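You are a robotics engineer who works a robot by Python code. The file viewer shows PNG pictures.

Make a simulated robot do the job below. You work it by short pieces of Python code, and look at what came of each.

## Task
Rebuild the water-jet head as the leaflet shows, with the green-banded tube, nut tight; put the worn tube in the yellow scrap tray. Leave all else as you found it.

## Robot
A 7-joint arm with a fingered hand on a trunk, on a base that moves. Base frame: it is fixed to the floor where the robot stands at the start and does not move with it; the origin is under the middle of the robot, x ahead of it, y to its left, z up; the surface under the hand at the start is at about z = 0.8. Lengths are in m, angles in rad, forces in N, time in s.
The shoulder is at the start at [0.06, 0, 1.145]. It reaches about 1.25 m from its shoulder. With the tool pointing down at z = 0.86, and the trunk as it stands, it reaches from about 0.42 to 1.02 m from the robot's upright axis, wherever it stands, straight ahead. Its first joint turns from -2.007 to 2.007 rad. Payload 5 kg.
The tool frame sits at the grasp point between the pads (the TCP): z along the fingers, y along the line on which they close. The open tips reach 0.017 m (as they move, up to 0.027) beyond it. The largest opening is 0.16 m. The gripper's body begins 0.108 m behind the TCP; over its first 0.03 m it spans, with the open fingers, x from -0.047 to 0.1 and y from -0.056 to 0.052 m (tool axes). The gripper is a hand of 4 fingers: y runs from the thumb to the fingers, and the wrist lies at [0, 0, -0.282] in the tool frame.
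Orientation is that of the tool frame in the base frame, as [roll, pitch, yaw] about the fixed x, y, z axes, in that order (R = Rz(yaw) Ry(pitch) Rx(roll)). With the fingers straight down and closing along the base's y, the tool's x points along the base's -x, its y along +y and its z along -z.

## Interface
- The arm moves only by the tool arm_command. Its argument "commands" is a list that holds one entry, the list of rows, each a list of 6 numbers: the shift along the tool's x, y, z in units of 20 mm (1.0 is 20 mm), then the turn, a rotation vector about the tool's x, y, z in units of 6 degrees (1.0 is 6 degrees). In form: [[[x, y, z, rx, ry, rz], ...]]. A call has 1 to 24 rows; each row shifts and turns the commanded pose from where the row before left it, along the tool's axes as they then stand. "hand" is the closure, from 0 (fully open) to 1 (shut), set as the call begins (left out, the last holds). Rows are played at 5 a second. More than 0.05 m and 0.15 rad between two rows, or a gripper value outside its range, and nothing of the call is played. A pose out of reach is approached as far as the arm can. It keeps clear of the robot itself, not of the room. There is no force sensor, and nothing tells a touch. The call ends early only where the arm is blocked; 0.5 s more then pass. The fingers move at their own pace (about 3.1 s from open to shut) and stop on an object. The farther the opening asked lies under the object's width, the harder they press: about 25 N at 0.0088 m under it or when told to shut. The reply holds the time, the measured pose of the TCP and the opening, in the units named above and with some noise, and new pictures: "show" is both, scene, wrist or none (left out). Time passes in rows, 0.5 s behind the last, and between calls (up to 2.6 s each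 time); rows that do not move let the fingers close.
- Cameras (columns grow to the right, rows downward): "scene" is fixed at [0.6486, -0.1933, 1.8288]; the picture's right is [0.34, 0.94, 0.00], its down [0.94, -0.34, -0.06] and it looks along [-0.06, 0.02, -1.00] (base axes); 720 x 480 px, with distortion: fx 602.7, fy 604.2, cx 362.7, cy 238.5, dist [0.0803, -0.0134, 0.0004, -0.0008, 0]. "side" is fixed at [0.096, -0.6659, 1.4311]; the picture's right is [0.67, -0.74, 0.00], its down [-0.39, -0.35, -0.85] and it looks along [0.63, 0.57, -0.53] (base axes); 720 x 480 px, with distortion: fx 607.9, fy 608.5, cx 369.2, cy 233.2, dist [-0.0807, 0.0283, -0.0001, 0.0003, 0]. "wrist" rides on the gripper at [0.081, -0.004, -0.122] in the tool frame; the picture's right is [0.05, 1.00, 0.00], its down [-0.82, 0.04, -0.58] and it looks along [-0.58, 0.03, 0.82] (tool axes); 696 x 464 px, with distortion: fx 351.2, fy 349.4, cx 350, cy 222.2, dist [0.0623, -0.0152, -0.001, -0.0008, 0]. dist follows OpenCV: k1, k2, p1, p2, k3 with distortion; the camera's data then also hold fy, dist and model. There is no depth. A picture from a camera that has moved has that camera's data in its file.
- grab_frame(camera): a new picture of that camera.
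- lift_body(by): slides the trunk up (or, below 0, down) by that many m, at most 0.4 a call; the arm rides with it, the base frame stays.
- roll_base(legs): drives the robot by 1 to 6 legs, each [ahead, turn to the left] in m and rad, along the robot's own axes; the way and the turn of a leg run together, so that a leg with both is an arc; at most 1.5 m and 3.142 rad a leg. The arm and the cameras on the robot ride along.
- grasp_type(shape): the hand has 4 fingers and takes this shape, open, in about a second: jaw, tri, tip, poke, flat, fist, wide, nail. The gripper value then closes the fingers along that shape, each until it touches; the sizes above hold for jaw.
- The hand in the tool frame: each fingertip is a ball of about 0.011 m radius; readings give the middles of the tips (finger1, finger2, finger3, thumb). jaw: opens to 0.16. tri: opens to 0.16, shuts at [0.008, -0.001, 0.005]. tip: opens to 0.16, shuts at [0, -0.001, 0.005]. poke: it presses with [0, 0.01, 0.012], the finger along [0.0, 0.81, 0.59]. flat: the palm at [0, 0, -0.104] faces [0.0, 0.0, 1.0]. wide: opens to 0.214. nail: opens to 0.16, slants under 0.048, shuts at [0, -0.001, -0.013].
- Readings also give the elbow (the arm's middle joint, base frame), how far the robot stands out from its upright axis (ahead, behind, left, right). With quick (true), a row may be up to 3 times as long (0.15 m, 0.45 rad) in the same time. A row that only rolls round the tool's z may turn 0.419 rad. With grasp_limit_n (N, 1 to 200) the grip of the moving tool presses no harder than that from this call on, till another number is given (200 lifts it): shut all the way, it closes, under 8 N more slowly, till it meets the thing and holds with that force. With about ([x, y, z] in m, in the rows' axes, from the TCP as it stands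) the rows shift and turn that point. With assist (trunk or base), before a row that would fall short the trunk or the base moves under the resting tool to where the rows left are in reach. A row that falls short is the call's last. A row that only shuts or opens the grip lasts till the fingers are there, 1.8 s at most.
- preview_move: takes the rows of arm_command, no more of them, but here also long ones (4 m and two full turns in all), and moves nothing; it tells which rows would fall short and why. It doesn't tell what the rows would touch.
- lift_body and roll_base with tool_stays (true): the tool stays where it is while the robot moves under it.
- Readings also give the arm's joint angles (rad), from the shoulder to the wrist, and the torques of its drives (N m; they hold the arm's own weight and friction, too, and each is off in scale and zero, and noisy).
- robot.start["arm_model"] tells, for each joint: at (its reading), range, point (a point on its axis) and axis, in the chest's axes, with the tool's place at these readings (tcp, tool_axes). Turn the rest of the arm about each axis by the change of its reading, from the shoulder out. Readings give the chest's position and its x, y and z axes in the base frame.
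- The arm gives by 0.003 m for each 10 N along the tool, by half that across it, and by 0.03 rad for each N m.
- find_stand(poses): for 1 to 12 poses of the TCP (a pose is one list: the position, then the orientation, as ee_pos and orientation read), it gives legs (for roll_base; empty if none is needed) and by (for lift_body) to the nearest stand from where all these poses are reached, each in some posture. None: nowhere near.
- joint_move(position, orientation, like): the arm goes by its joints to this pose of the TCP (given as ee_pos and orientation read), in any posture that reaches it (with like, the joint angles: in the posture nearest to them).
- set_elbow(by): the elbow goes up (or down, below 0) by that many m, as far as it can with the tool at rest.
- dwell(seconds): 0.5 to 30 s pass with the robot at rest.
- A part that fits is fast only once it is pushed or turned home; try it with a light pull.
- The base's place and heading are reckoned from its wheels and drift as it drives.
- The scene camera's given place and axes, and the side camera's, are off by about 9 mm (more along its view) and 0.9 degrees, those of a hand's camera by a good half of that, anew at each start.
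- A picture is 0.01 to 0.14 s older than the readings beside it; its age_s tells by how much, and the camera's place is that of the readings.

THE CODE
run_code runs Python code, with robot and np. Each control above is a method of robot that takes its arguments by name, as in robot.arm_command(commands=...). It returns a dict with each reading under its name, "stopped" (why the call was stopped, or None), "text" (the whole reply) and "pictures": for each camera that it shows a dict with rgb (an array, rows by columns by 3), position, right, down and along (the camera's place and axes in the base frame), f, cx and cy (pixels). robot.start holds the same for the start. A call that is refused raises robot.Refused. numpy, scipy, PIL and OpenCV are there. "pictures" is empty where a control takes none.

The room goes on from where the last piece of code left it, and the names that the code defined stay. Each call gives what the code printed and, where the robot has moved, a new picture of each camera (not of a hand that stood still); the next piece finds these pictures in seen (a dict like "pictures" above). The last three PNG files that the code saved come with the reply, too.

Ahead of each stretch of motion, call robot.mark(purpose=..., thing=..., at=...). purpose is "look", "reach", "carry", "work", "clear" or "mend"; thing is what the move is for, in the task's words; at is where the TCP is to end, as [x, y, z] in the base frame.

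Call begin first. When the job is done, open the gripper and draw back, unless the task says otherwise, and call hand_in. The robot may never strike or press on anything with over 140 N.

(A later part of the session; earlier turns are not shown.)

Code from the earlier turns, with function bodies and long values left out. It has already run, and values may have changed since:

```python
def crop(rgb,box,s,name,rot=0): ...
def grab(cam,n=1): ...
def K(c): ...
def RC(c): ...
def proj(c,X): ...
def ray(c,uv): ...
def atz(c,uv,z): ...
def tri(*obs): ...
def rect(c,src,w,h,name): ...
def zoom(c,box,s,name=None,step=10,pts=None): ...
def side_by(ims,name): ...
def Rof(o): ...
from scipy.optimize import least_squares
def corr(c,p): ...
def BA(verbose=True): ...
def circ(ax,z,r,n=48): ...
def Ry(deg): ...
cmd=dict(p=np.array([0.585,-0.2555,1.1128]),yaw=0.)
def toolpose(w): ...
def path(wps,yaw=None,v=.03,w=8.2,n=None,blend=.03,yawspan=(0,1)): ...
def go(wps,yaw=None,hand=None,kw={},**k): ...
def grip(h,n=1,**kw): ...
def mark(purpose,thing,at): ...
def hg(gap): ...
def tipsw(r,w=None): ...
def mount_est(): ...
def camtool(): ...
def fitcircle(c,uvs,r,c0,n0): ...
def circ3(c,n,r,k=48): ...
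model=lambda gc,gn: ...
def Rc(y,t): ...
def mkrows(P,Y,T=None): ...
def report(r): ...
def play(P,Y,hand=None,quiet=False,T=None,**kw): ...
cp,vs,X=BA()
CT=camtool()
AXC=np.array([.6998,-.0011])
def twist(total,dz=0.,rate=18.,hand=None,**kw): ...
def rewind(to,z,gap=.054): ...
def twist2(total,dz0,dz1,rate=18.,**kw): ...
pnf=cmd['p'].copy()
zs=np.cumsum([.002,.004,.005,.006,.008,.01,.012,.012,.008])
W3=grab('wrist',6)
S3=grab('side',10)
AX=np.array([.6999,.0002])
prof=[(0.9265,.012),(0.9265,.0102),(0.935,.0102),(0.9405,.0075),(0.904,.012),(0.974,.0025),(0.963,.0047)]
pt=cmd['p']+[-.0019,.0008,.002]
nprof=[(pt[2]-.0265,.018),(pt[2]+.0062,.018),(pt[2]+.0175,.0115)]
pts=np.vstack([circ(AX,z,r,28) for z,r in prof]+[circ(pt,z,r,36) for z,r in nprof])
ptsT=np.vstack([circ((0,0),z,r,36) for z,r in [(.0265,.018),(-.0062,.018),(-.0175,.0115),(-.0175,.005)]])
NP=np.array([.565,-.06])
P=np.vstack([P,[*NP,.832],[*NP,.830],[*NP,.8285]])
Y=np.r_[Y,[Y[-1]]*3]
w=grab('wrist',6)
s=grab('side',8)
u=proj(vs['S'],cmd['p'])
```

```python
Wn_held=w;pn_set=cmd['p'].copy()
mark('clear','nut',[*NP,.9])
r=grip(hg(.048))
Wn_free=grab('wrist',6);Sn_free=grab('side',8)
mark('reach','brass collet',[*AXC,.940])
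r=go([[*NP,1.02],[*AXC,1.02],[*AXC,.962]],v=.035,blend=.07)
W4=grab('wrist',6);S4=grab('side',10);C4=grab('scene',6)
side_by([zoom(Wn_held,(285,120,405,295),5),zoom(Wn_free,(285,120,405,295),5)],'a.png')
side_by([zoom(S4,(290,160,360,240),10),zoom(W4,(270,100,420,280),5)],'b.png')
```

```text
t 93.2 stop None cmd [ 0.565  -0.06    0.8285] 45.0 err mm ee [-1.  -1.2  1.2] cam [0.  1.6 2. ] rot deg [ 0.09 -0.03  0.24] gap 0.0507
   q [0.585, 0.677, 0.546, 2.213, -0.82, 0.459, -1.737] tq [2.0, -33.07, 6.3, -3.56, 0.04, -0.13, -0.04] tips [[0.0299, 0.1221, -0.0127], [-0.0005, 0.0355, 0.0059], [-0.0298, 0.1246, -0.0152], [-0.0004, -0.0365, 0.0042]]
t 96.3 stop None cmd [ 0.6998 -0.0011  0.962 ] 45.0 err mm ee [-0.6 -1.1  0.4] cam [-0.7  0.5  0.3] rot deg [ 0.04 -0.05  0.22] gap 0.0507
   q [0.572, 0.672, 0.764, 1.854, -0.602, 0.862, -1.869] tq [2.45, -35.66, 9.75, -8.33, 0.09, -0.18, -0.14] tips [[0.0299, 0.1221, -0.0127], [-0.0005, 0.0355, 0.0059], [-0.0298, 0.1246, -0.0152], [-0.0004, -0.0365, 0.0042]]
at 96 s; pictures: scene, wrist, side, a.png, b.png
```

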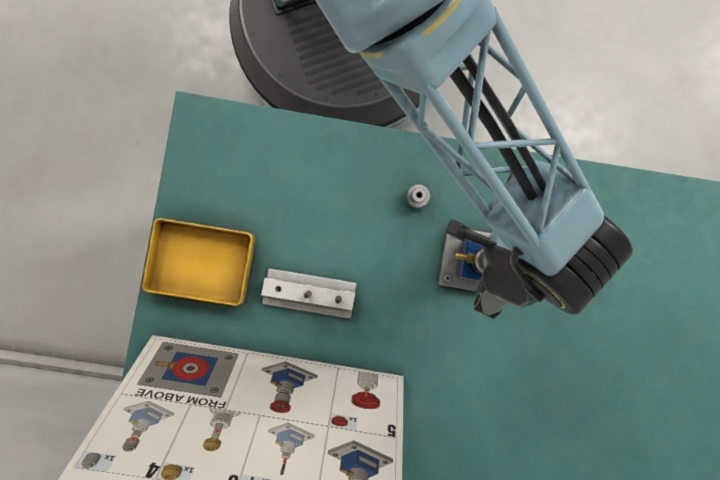

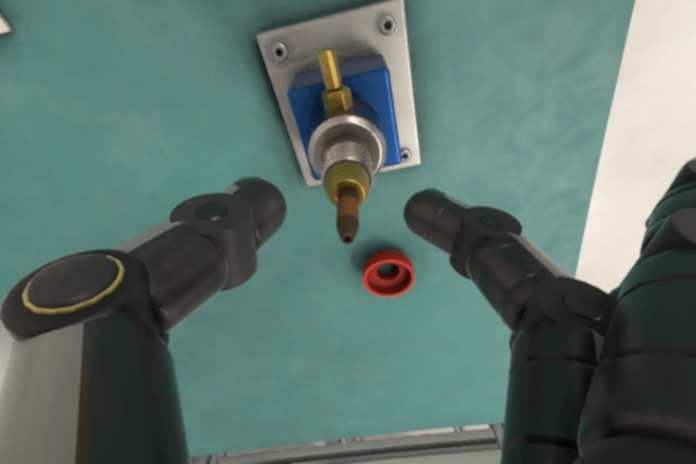

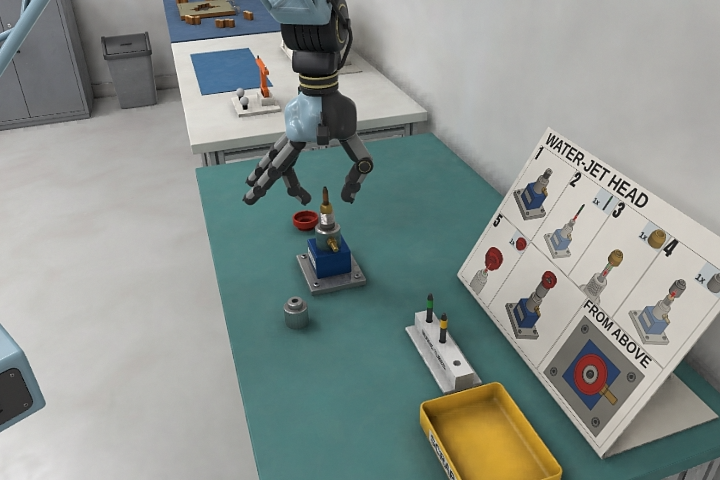

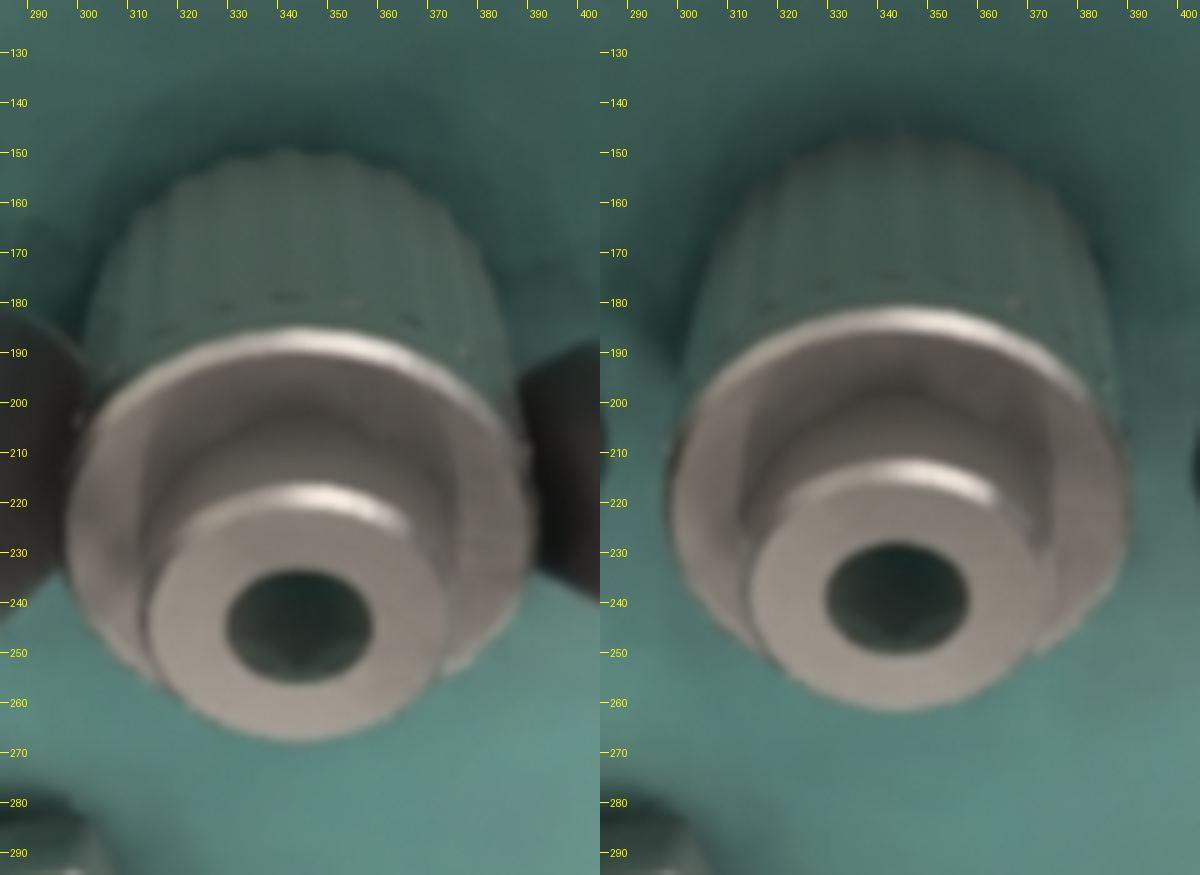

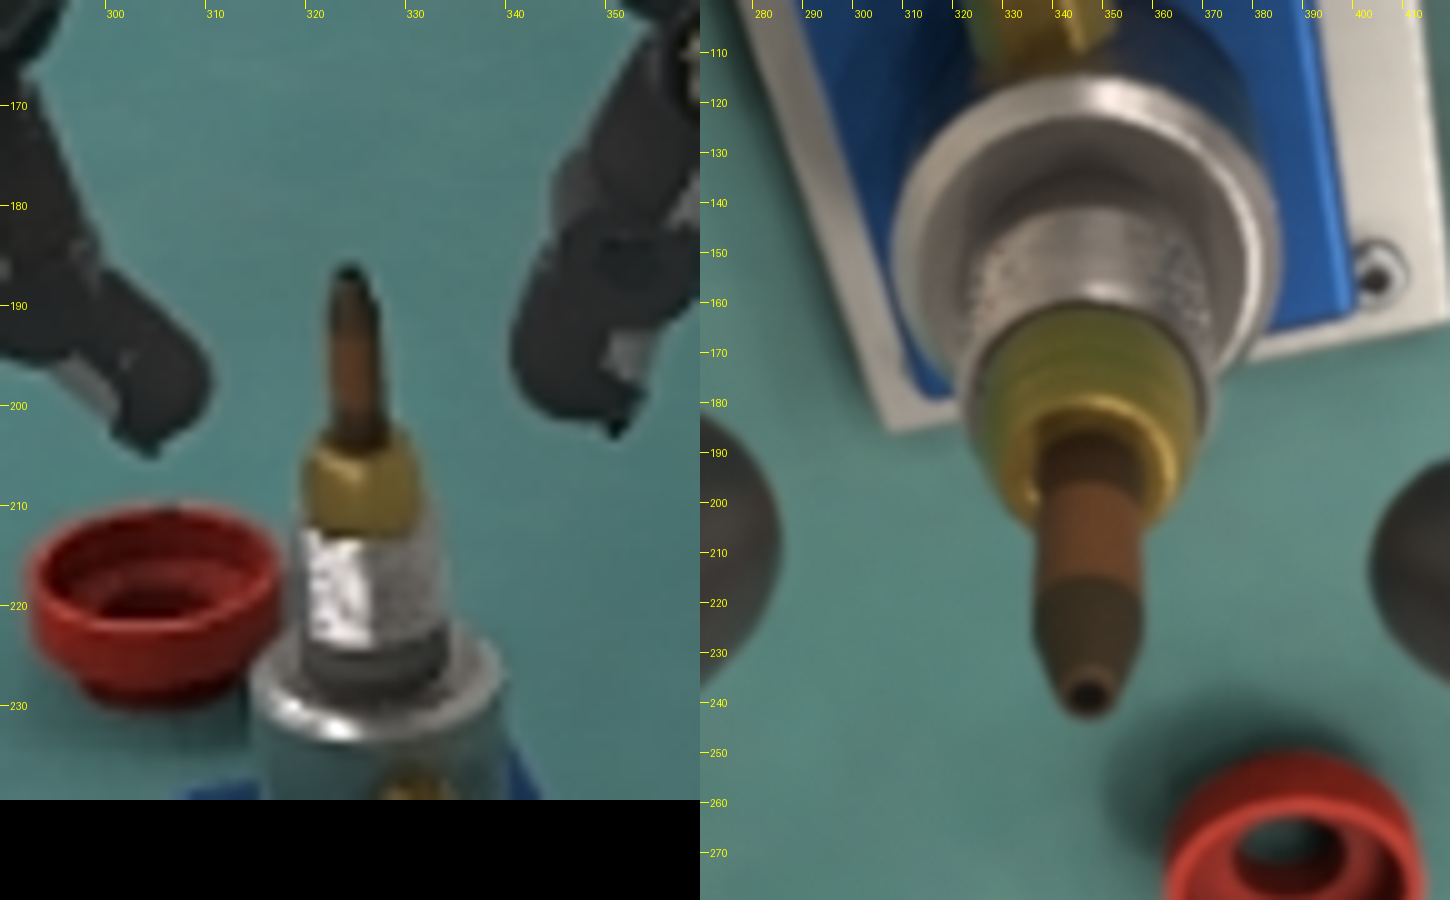

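```python
def blob(c,uv,rad=4,dark=True):
    g=c['rgb'].astype(float).mean(2);u,v=uv
    for it in range(4):
        x0,y0=int(round(u)),int(round(v));yy,xx=np.mgrid[y0-rad:y0+rad+1,x0-rad:x0+rad+1]
        ok=(yy>=0)&(yy<g.shape[0])&((xx-u)**2+(yy-v)**2<=rad*rad)
        pv=g[np.clip(yy,0,g.shape[0]-1),xx];lo,hi=pv[ok].min(),np.percentile(pv[ok],70)
        wt=np.clip((lo+hi)/2+.1*(hi-lo)-pv,0,None)*ok
        u,v=(wt*xx).sum()/wt.sum(),(wt*yy).sum()/wt.sum()
    return np.array([u,v])
def locate(w,keys=('sA','sB','sC','sD'),extra=[],show=True):
    """tool pose from the plate's screws (orientation kept near the readings)"""
    c0=corr(w,cp['W']);obs=[]
    for k in keys:
        p=proj(c0,X[k])
        if 4<p[1]<460 and 4<p[0]<690: obs.append((X[k],blob(w,p,4)))
    obs+=extra
    def res(x):
        c=corr(c0,x);return np.r_[np.concatenate([(proj(c,P_)-uv)/.3 for P_,uv in obs]),x[:3]/.0008,x[3:]/.0012]
    s=least_squares(res,np.zeros(6),x_scale=.001,loss='soft_l1');c=corr(c0,s.x)
    Rt=RC(c).T@RC(CT);p=c['position']-Rt@CT['position']
    if show:print('tool',p.round(4),'minus cmd',((p-cmd['p'])*1000).round(1),'res',[(proj(c,P_)-uv).round(1) for P_,uv in obs])
    return c,p,Rt
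c4,p4,R4=locate(W4,('sA','sB','sC'),extra=[(X['wtip'],blob(W4,(347.2,238.8),3))])
print('axis in tool at collet',R4.T@(np.r_[AX,.934]-p4))
prof=[(0.9275,.012),(0.9275,.0102),(0.9355,.0102),(0.9415,.0075),(0.974,.0025),(0.963,.0047)]
pts=np.vstack([circ(AX,z,r,28) for z,r in prof])
side_by([zoom(W4,(310,140,385,250),9),zoom(W4,(310,140,385,250),9,pts=proj(c4,pts))],'a.png')
```

```text
tool [ 0.6991 -0.0018  0.9621] minus cmd [-0.7 -0.7  0.1] res [array([-0.2, -0.2]), array([0.5, 0.2]), array([ 0.3, -0.5]), array([-0.2,  0.1])]
axis in tool at collet [-0.00194691  0.00083631  0.02806715]
at 96 s; pictures: a.png
```

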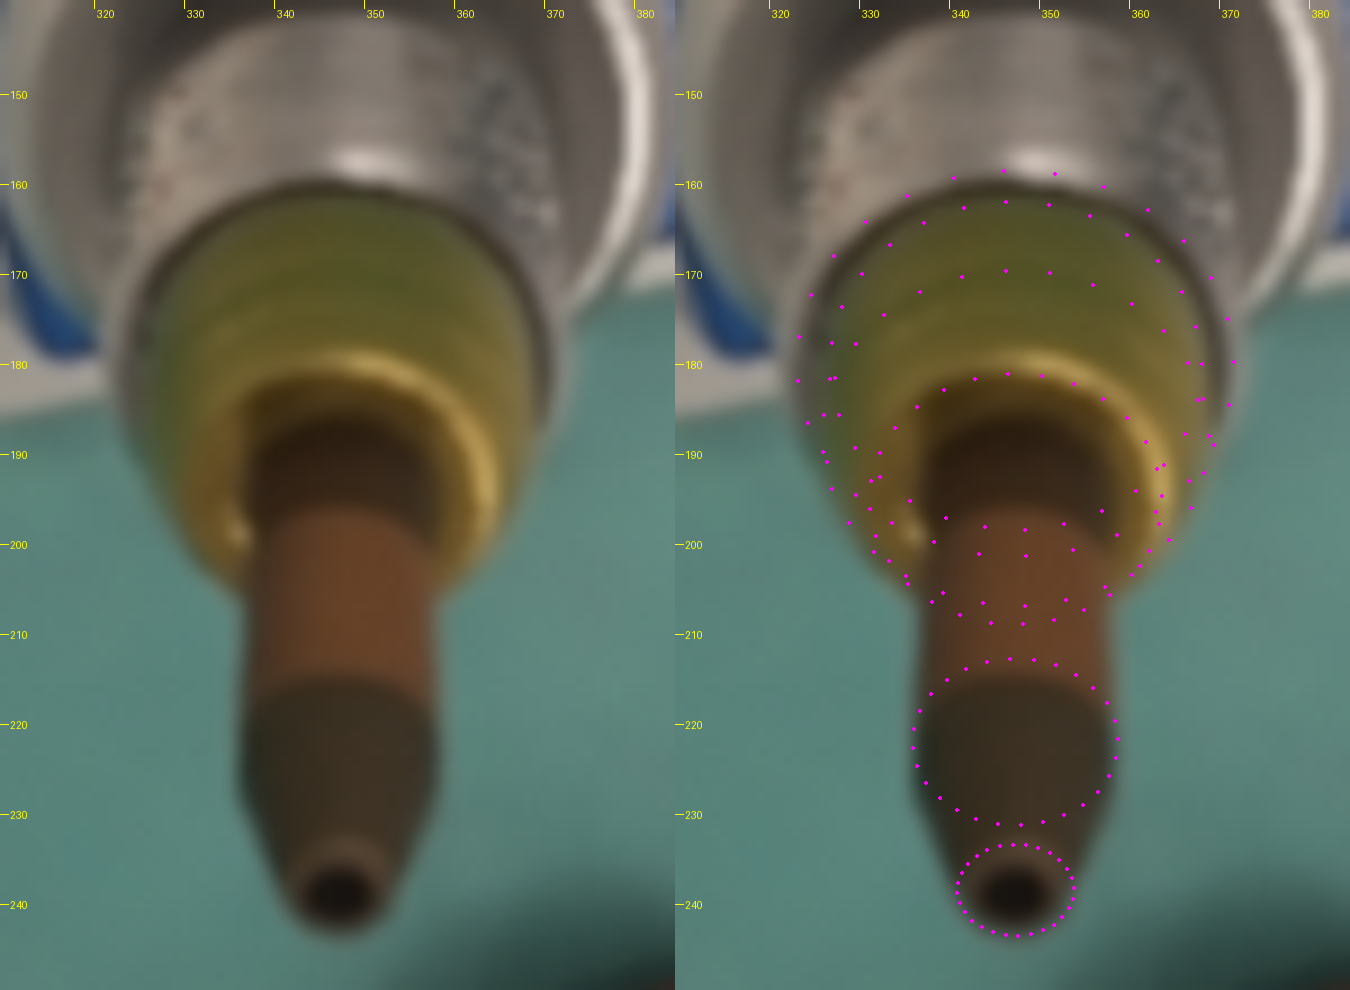

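```python
print(proj(CT,[[0,0,.005],[0,.0355,.006],[0,-.0365,.004]]))
AXC2=np.array([.7005,.0007])
r=go([[*AXC2,.9398]],hand=hg(.031),v=.008)
w=grab('wrist',6);c_,p_,R_=locate(w,('sA','sB','sC'));print('axis in tool',R_.T@(np.r_[AX,.934]-p_))
s=grab('side',8)
side_by([zoom(s,(300,175,355,235),12),zoom(w,(280,140,410,290),5,pts=proj(CT,[[0,0,.005]]))],'a.png')
```

```text
[[345.6158443  210.20950221]
 [428.39805442 212.9180393 ]
 [257.62469676 207.16426234]]
t 97.5 stop None cmd [0.7005 0.0007 0.9398] 45.0 err mm ee [-1.3 -0.7  1.3] cam [-1.2  1.5  1.2] rot deg [ 0.05 -0.03  0.23] gap 0.0332
   q [0.552, 0.696, 0.74, 1.862, -0.627, 0.829, -1.847] tq [2.97, -36.49, 10.35, -7.42, 0.16, -0.24, -0.19] tips [[0.0304, 0.1253, -0.0153], [-0.0007, 0.0246, 0.0059], [-0.0304, 0.1225, -0.0127], [-0.0002, -0.0284, 0.0041]]
tool [0.6989 0.0007 0.9398] minus cmd [-1.6  0.   0. ] res [array([-0.5, -0.4]), array([0.1, 0.5]), array([ 0.1, -0.1])]
axis in tool [-0.00031004 -0.00106653  0.00582798]
at 97 s; pictures: scene, wrist, side, a.png
```

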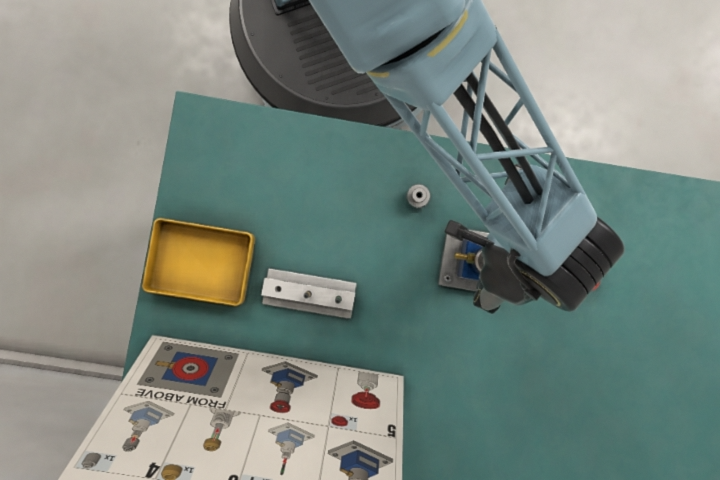

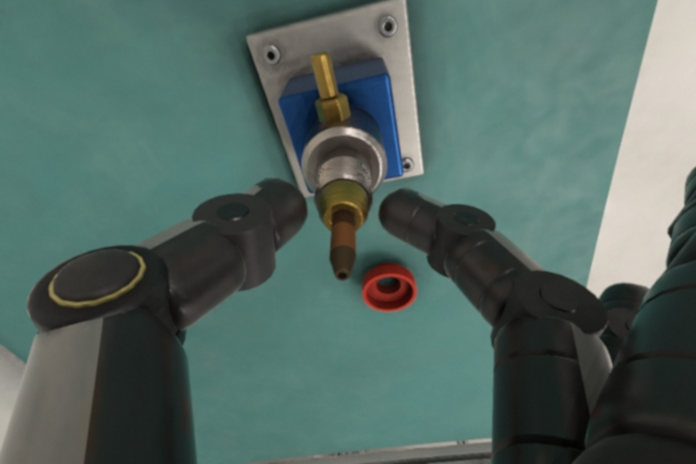

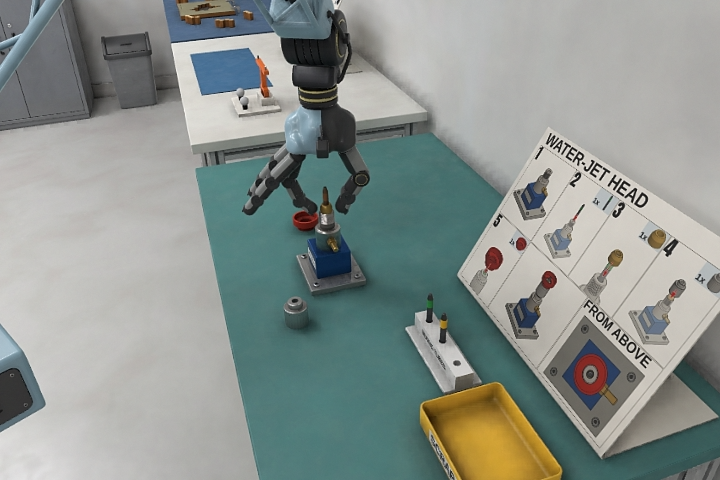

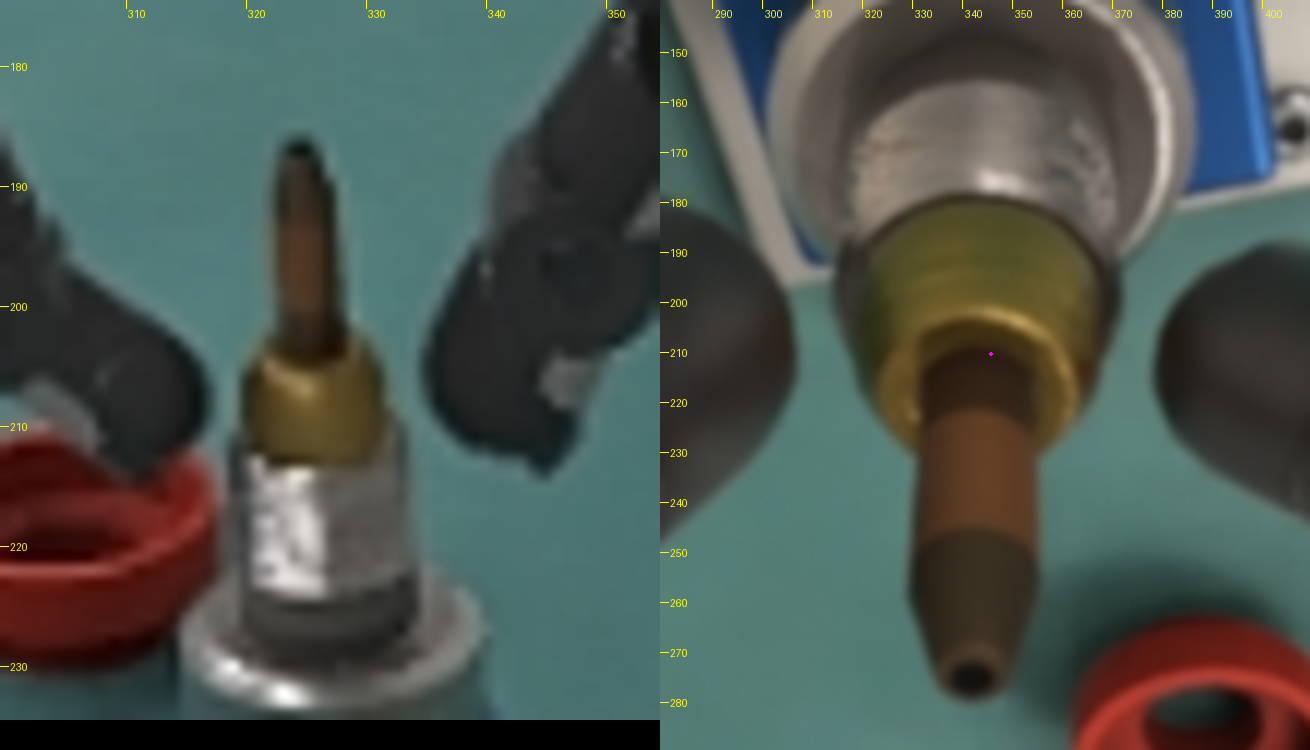

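```python
w0=w
r=grip(1.0,n=4,grasp_limit_n=6)
w=grab('wrist',6);s=grab('side',8);Wc0=w;pc0=cmd['p'].copy()
side_by([zoom(s,(300,175,355,235),12),zoom(w,(280,140,410,290),5,pts=proj(CT,[[0,0,.005]]))],'a.png')
```

```text
t 99.5 stop None cmd [0.7005 0.0007 0.9398] 45.0 err mm ee [-1.2 -0.6  1.4] cam [-1.2  1.7  1.2] rot deg [ 0.06 -0.03  0.23] gap 0.0157
   q [0.552, 0.696, 0.74, 1.862, -0.627, 0.829, -1.847] tq [2.51, -35.92, 9.5, -8.14, 0.04, -0.08, -0.09] tips [[0.0296, 0.102, 0.0016], [0.0002, 0.0174, 0.0071], [-0.0297, 0.1022, 0.001], [0.0003, -0.0219, 0.0041]]
at 100 s; pictures: scene, wrist, side, a.png
```

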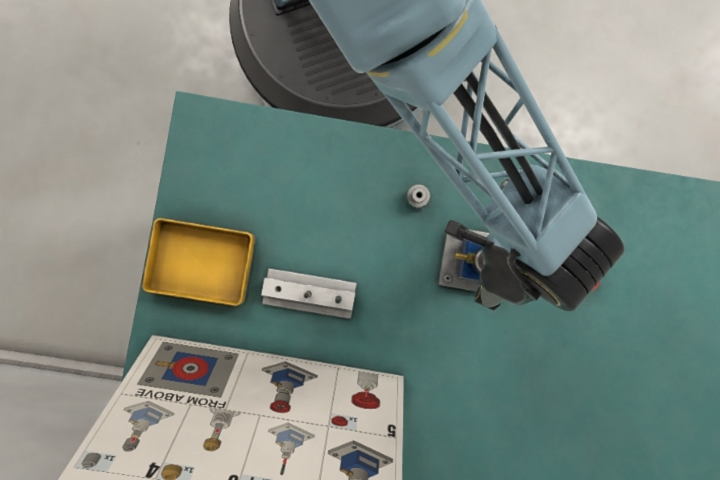

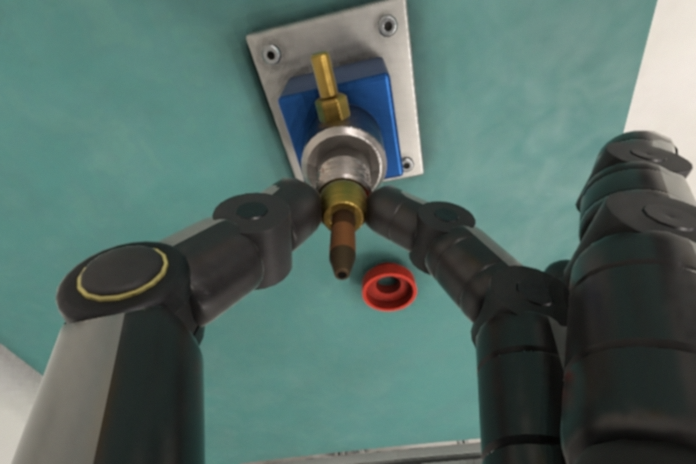

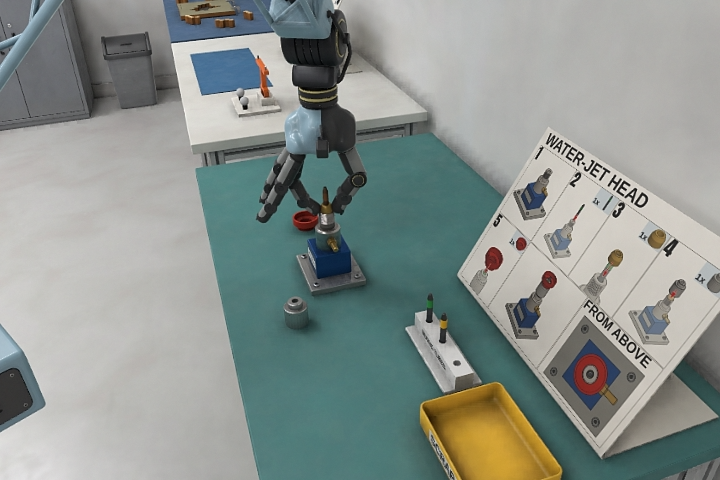

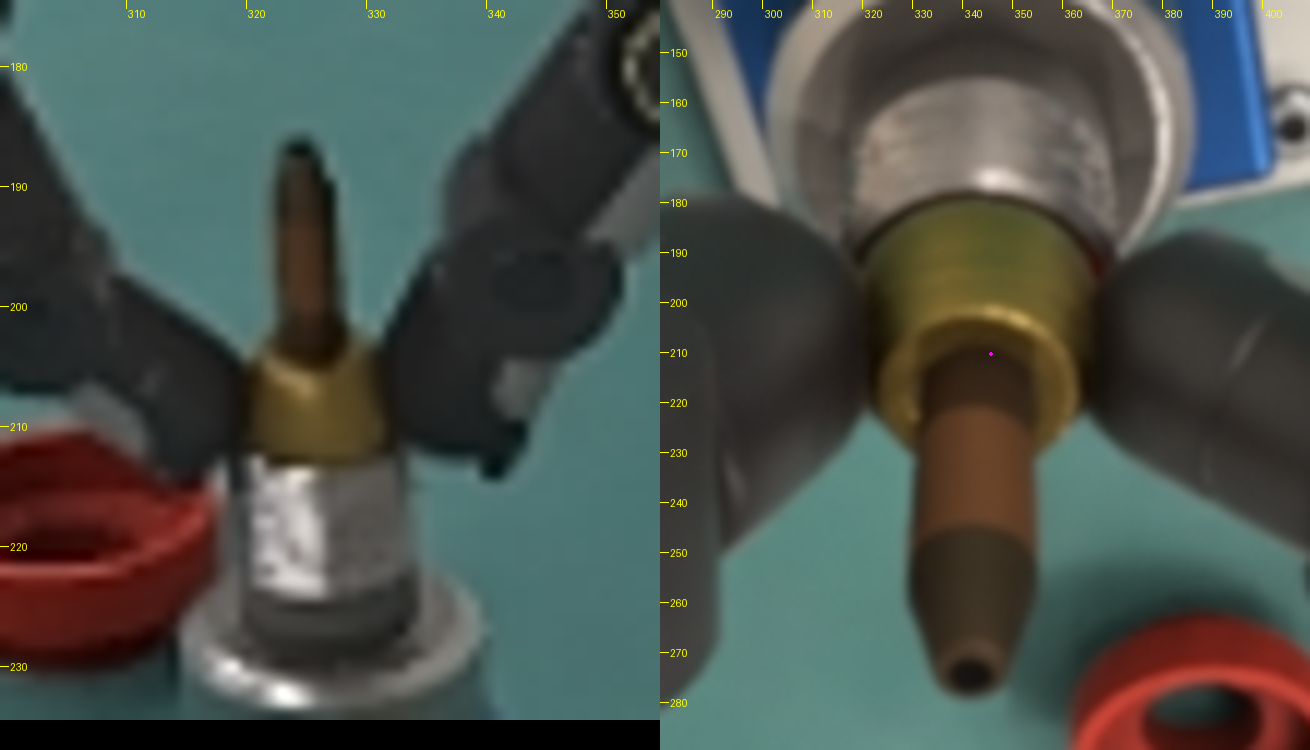

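```python
mark('carry','brass collet',[*NP,.858])
zs=np.cumsum([.001,.002,.003,.004,.005])
r=play(pc0+np.outer(zs,[0,0,1]),np.full(len(zs),cmd['yaw']))
w=grab('wrist',6);s=grab('side',8)
side_by([zoom(s,(300,175,355,235),12),zoom(w,(280,140,410,290),5,pts=proj(CT,[[0,0,.005]]))],'a.png')
```

```text
t 100.8 stop None cmd [0.7005 0.0007 0.9548] 45.0 err mm ee [-1.4  0.7  0.9] cam [-0.1  1.   1.2] rot deg [ 0.04 -0.13  0.27] gap 0.0157
   q [0.562, 0.679, 0.756, 1.855, -0.609, 0.85, -1.861] tq [3.21, -34.7, 9.4, -7.97, 0.12, -0.08, -0.12] tips [[0.0296, 0.102, 0.0016], [0.0002, 0.0174, 0.0071], [-0.0302, 0.0968, 0.0039], [0.0003, -0.0219, 0.0041]]
at 101 s; pictures: scene, wrist, side, a.png
```

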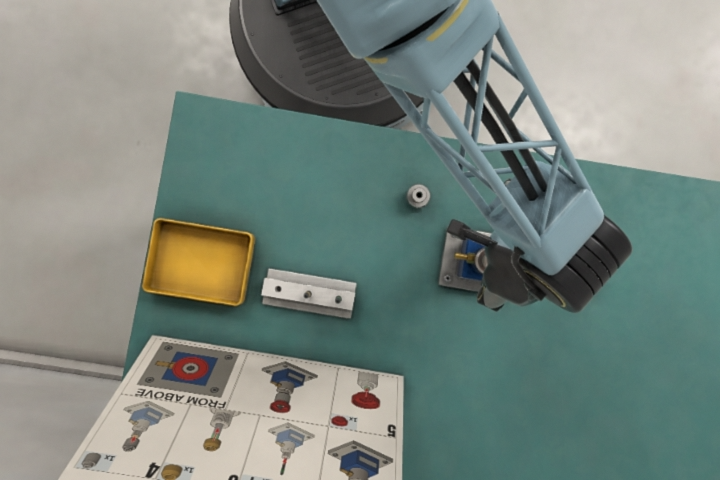

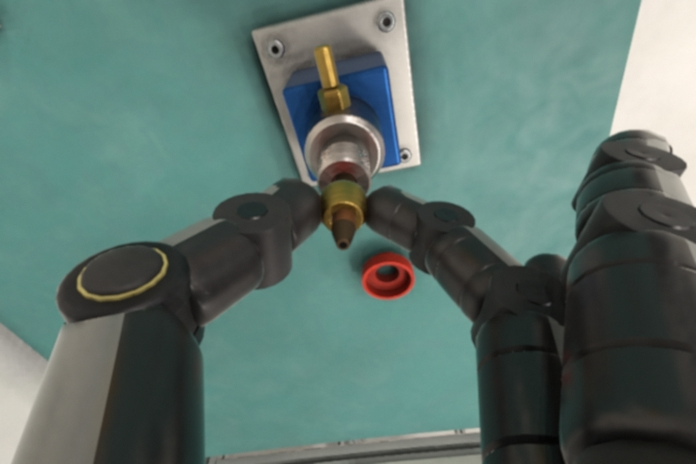

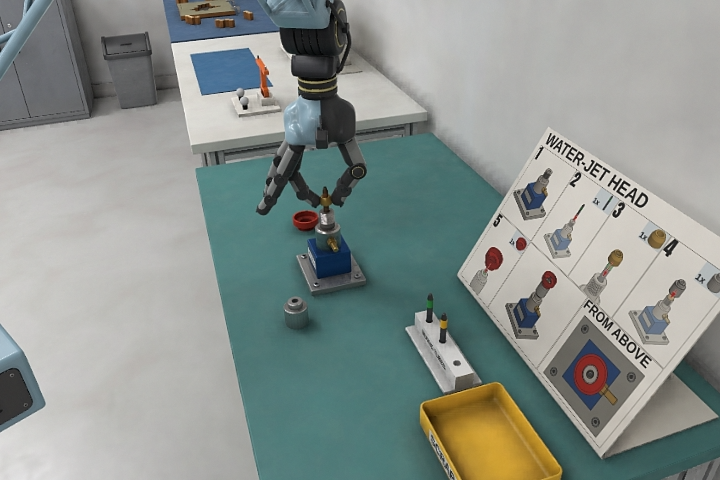

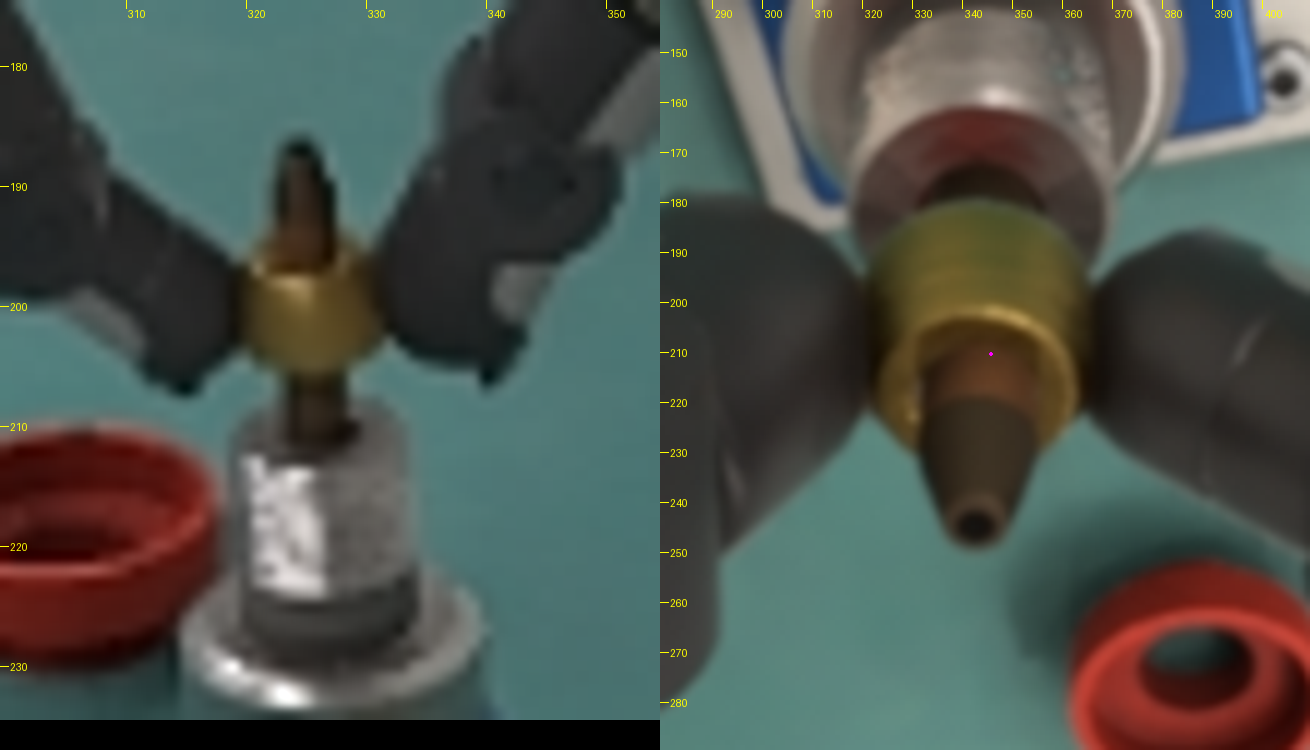

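```python
P1=cmd['p']+np.outer(np.cumsum([.005,.007,.008,.009,.01]),[0,0,1])
save=dict(cmd);cmd['p']=P1[-1]
P2,Y2=path([[*AXC2,1.012],[*NP,1.0],[*NP,.866]],v=.03,blend=.06);cmd.update(save)
print(P2.round(3)[:6])
r=play(np.vstack([P1,P2]),np.full(len(P1)+len(P2),45.))
w=grab('wrist',6);s=grab('side',8);u=proj(vs['S'],cmd['p'])
side_by([zoom(s,(u[0]-30,u[1]-20,u[0]+30,u[1]+50),12),zoom(w,(280,120,410,280),5,pts=proj(CT,np.vstack([circ((0,-.001),.023,.0118),circ((0,-.001),.0345,.0185)])))],'a.png')
```

```text
[[ 0.7    0.001  1.003]
 [ 0.686 -0.006  1.009]
 [ 0.661 -0.017  1.008]
 [ 0.636 -0.028  1.006]
 [ 0.611 -0.039  1.004]
 [ 0.588 -0.05   0.994]]
t 104.6 stop None cmd [ 0.565 -0.06   0.866] 45.0 err mm ee [-1.4  0.5  0.1] cam [-0.8 -0.5 -0.8] rot deg [ 0.08 -0.06  0.35] gap 0.0156
   q [0.653, 0.623, 0.63, 2.217, -0.754, 0.524, -1.796] tq [2.71, -31.69, 7.39, -4.51, -0.04, -0.18, -0.02] tips [[0.0296, 0.102, 0.0016], [0.0002, 0.0174, 0.0071], [-0.0302, 0.0968, 0.0039], [0.0003, -0.0219, 0.0041]]
at 105 s; pictures: scene, wrist, side, a.png
```

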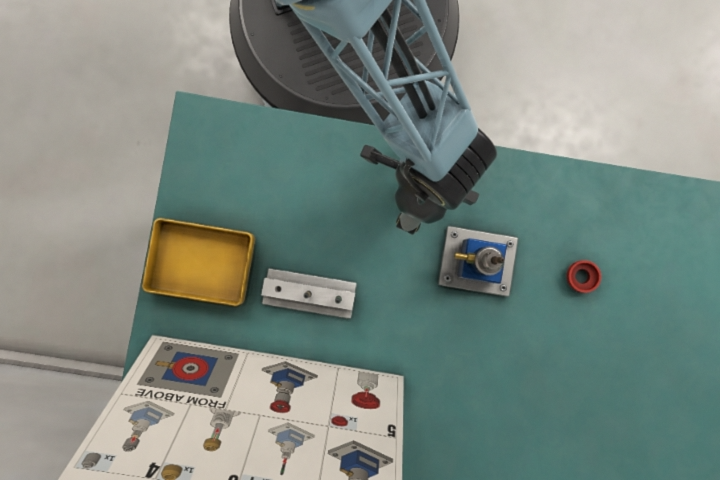

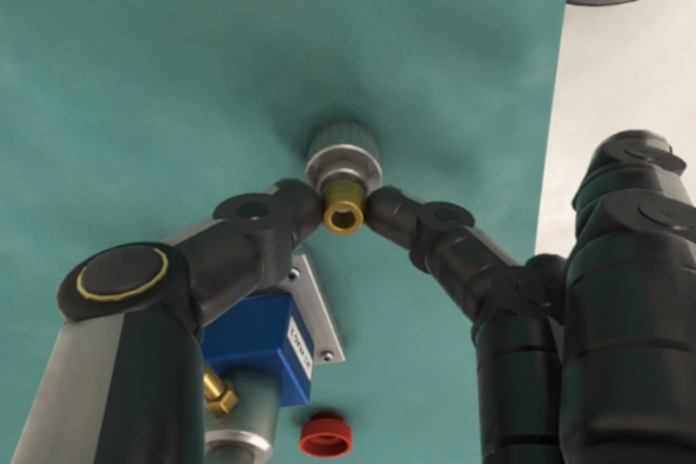

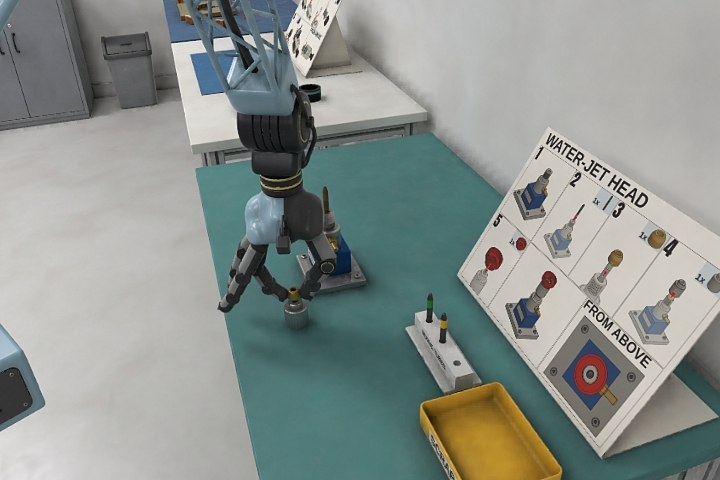

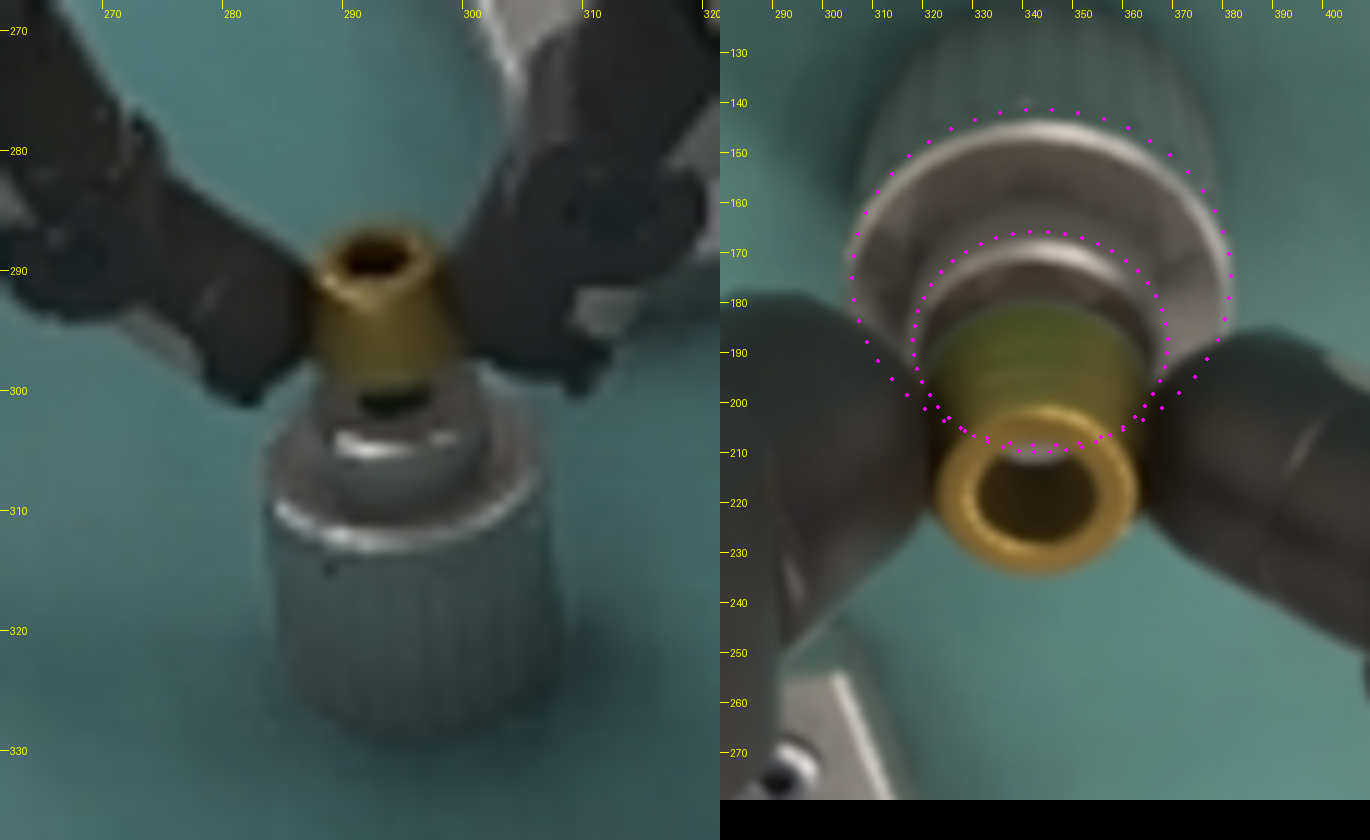

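```python
r=play(cmd['p']-np.outer(np.cumsum([.003,.003,.002,.0015]),[0,0,1]),np.full(4,45.))
Wc_set=grab('wrist',6);pc_set=cmd['p'].copy()
mark('clear','brass collet',[*NP,.9])
r=grip(hg(.036))
Wc_free=grab('wrist',6);s=grab('side',8);u=proj(vs['S'],cmd['p'])
side_by([zoom(s,(u[0]-30,u[1]-20,u[0]+30,u[1]+50),9),zoom(Wc_set,(290,120,400,280),4),zoom(Wc_free,(290,120,400,280),4)],'a.png')
```

```text
t 105.9 stop None cmd [ 0.565  -0.06    0.8565] 45.0 err mm ee [-1.6  0.9  0.1] cam [-0.7  1.4  1.3] rot deg [ 0.07 -0.07  0.22] gap 0.0156
   q [0.634, 0.635, 0.609, 2.217, -0.771, 0.506, -1.778] tq [3.97, -31.28, 7.15, -4.44, -0.03, -0.17, -0.19] tips [[0.0296, 0.102, 0.0016], [0.0002, 0.0174, 0.0071], [-0.0302, 0.0968, 0.0039], [0.0003, -0.0219, 0.0041]]
t 107.6 stop None cmd [ 0.565  -0.06    0.8565] 45.0 err mm ee [-1.7  0.5  0.3] cam [-0.8  0.9  1.5] rot deg [ 0.07 -0.08  0.22] gap 0.0343
   q [0.635, 0.635, 0.609, 2.217, -0.771, 0.508, -1.778] tq [2.37, -31.33, 7.37, -4.43, 0.04, -0.09, -0.18] tips [[0.0296, 0.1203, -0.0114], [-0.0004, 0.029, 0.0068], [-0.0302, 0.1239, -0.0152], [-0.001, -0.0317, 0.0042]]
at 108 s; pictures: scene, wrist, side, a.png
```

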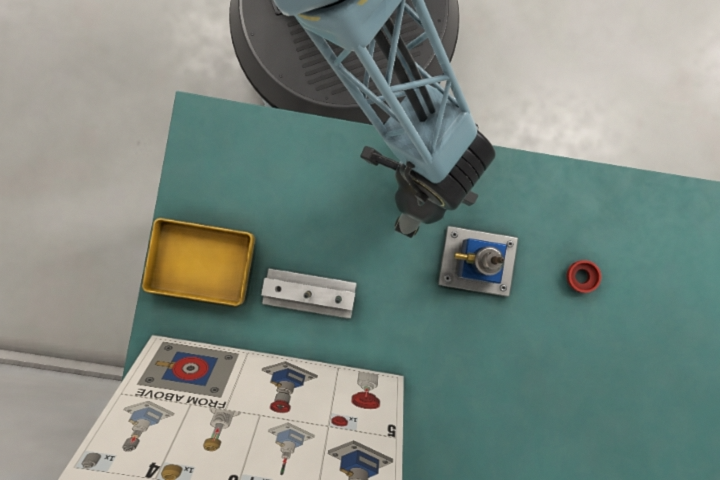

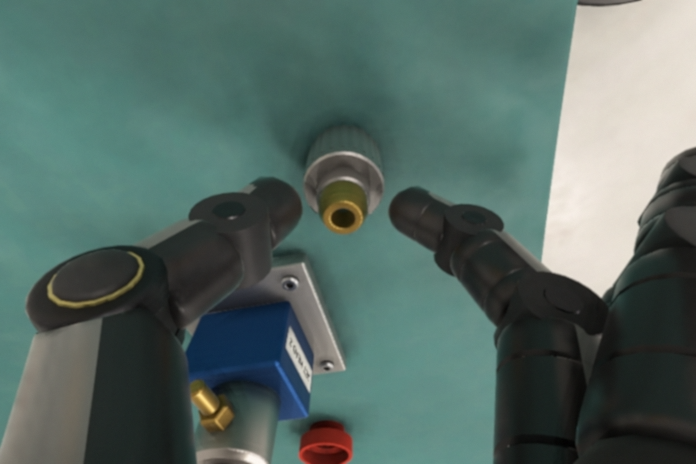

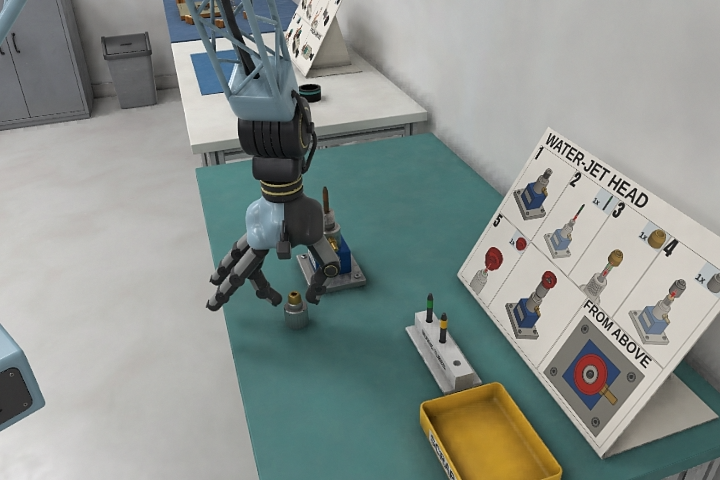

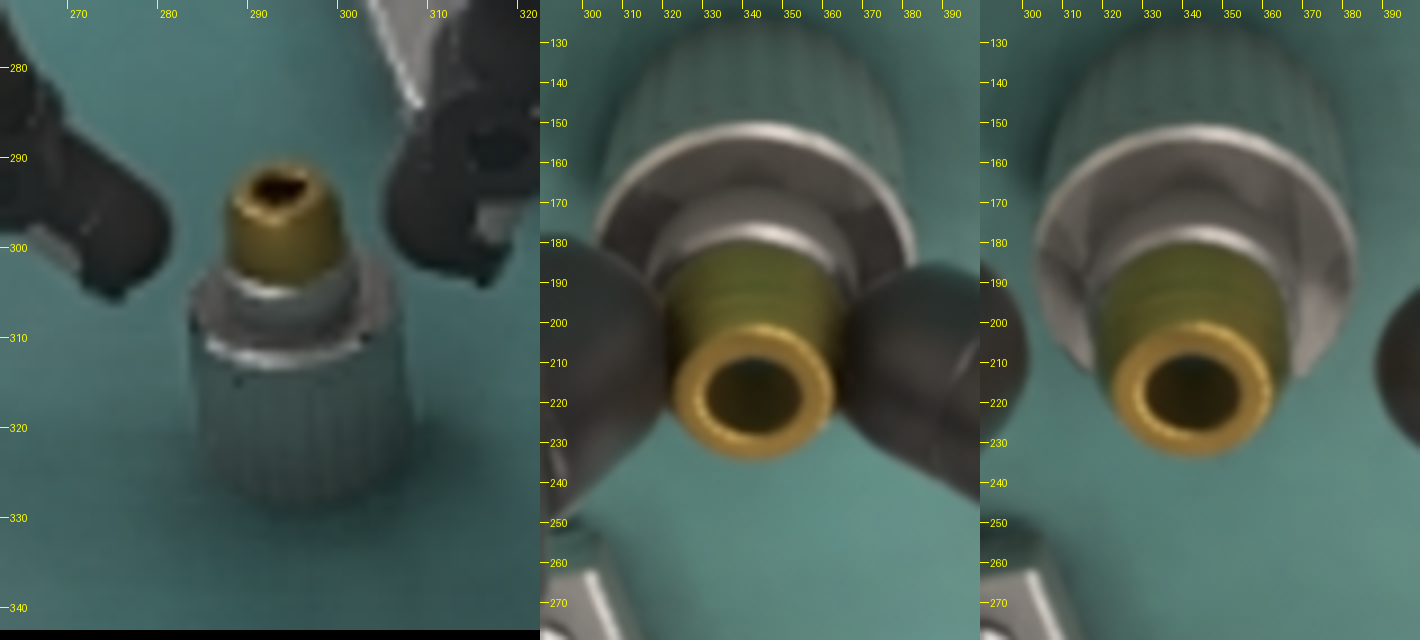

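```python
mark('reach','worn tube',[*AXC2,.960])
P,Y=path([[*NP,1.018],[*AXC2,1.018],[*AXC2,.960]],v=.035,blend=.06)
r=play(P,Y)
W5=grab('wrist',6);S5=grab('side',8)
c_,p_,R_=locate(W5,('sA','sB','sC'));print('axis in tool',R_.T@(np.r_[AX,.955]-p_))
side_by([zoom(S5,(300,175,355,235),12),zoom(W5,(280,130,410,280),5,pts=proj(CT,[[0,-.001,.005]]))],'a.png')
```

```text
t 110.5 stop None cmd [0.7005 0.0007 0.96  ] 45.0 err mm ee [0.3 0.8 1.2] cam [0.2 1.6 0.7] rot deg [ 0.06 -0.05  0.25] gap 0.0348
   q [0.567, 0.675, 0.764, 1.852, -0.606, 0.86, -1.861] tq [2.63, -35.35, 9.93, -8.25, 0.02, -0.17, -0.06] tips [[0.0299, 0.1241, -0.0147], [-0.0004, 0.029, 0.0068], [-0.0296, 0.1246, -0.0149], [-0.001, -0.0317, 0.0042]]
tool [0.6998 0.0013 0.9597] minus cmd [-0.7  0.6 -0.3] res [array([-0.3, -0.2]), array([0.1, 0.3]), array([ 0.2, -0.1])]
axis in tool [ 0.0006956  -0.00080634  0.00471136]
at 110 s; pictures: scene, wrist, side, a.png
```

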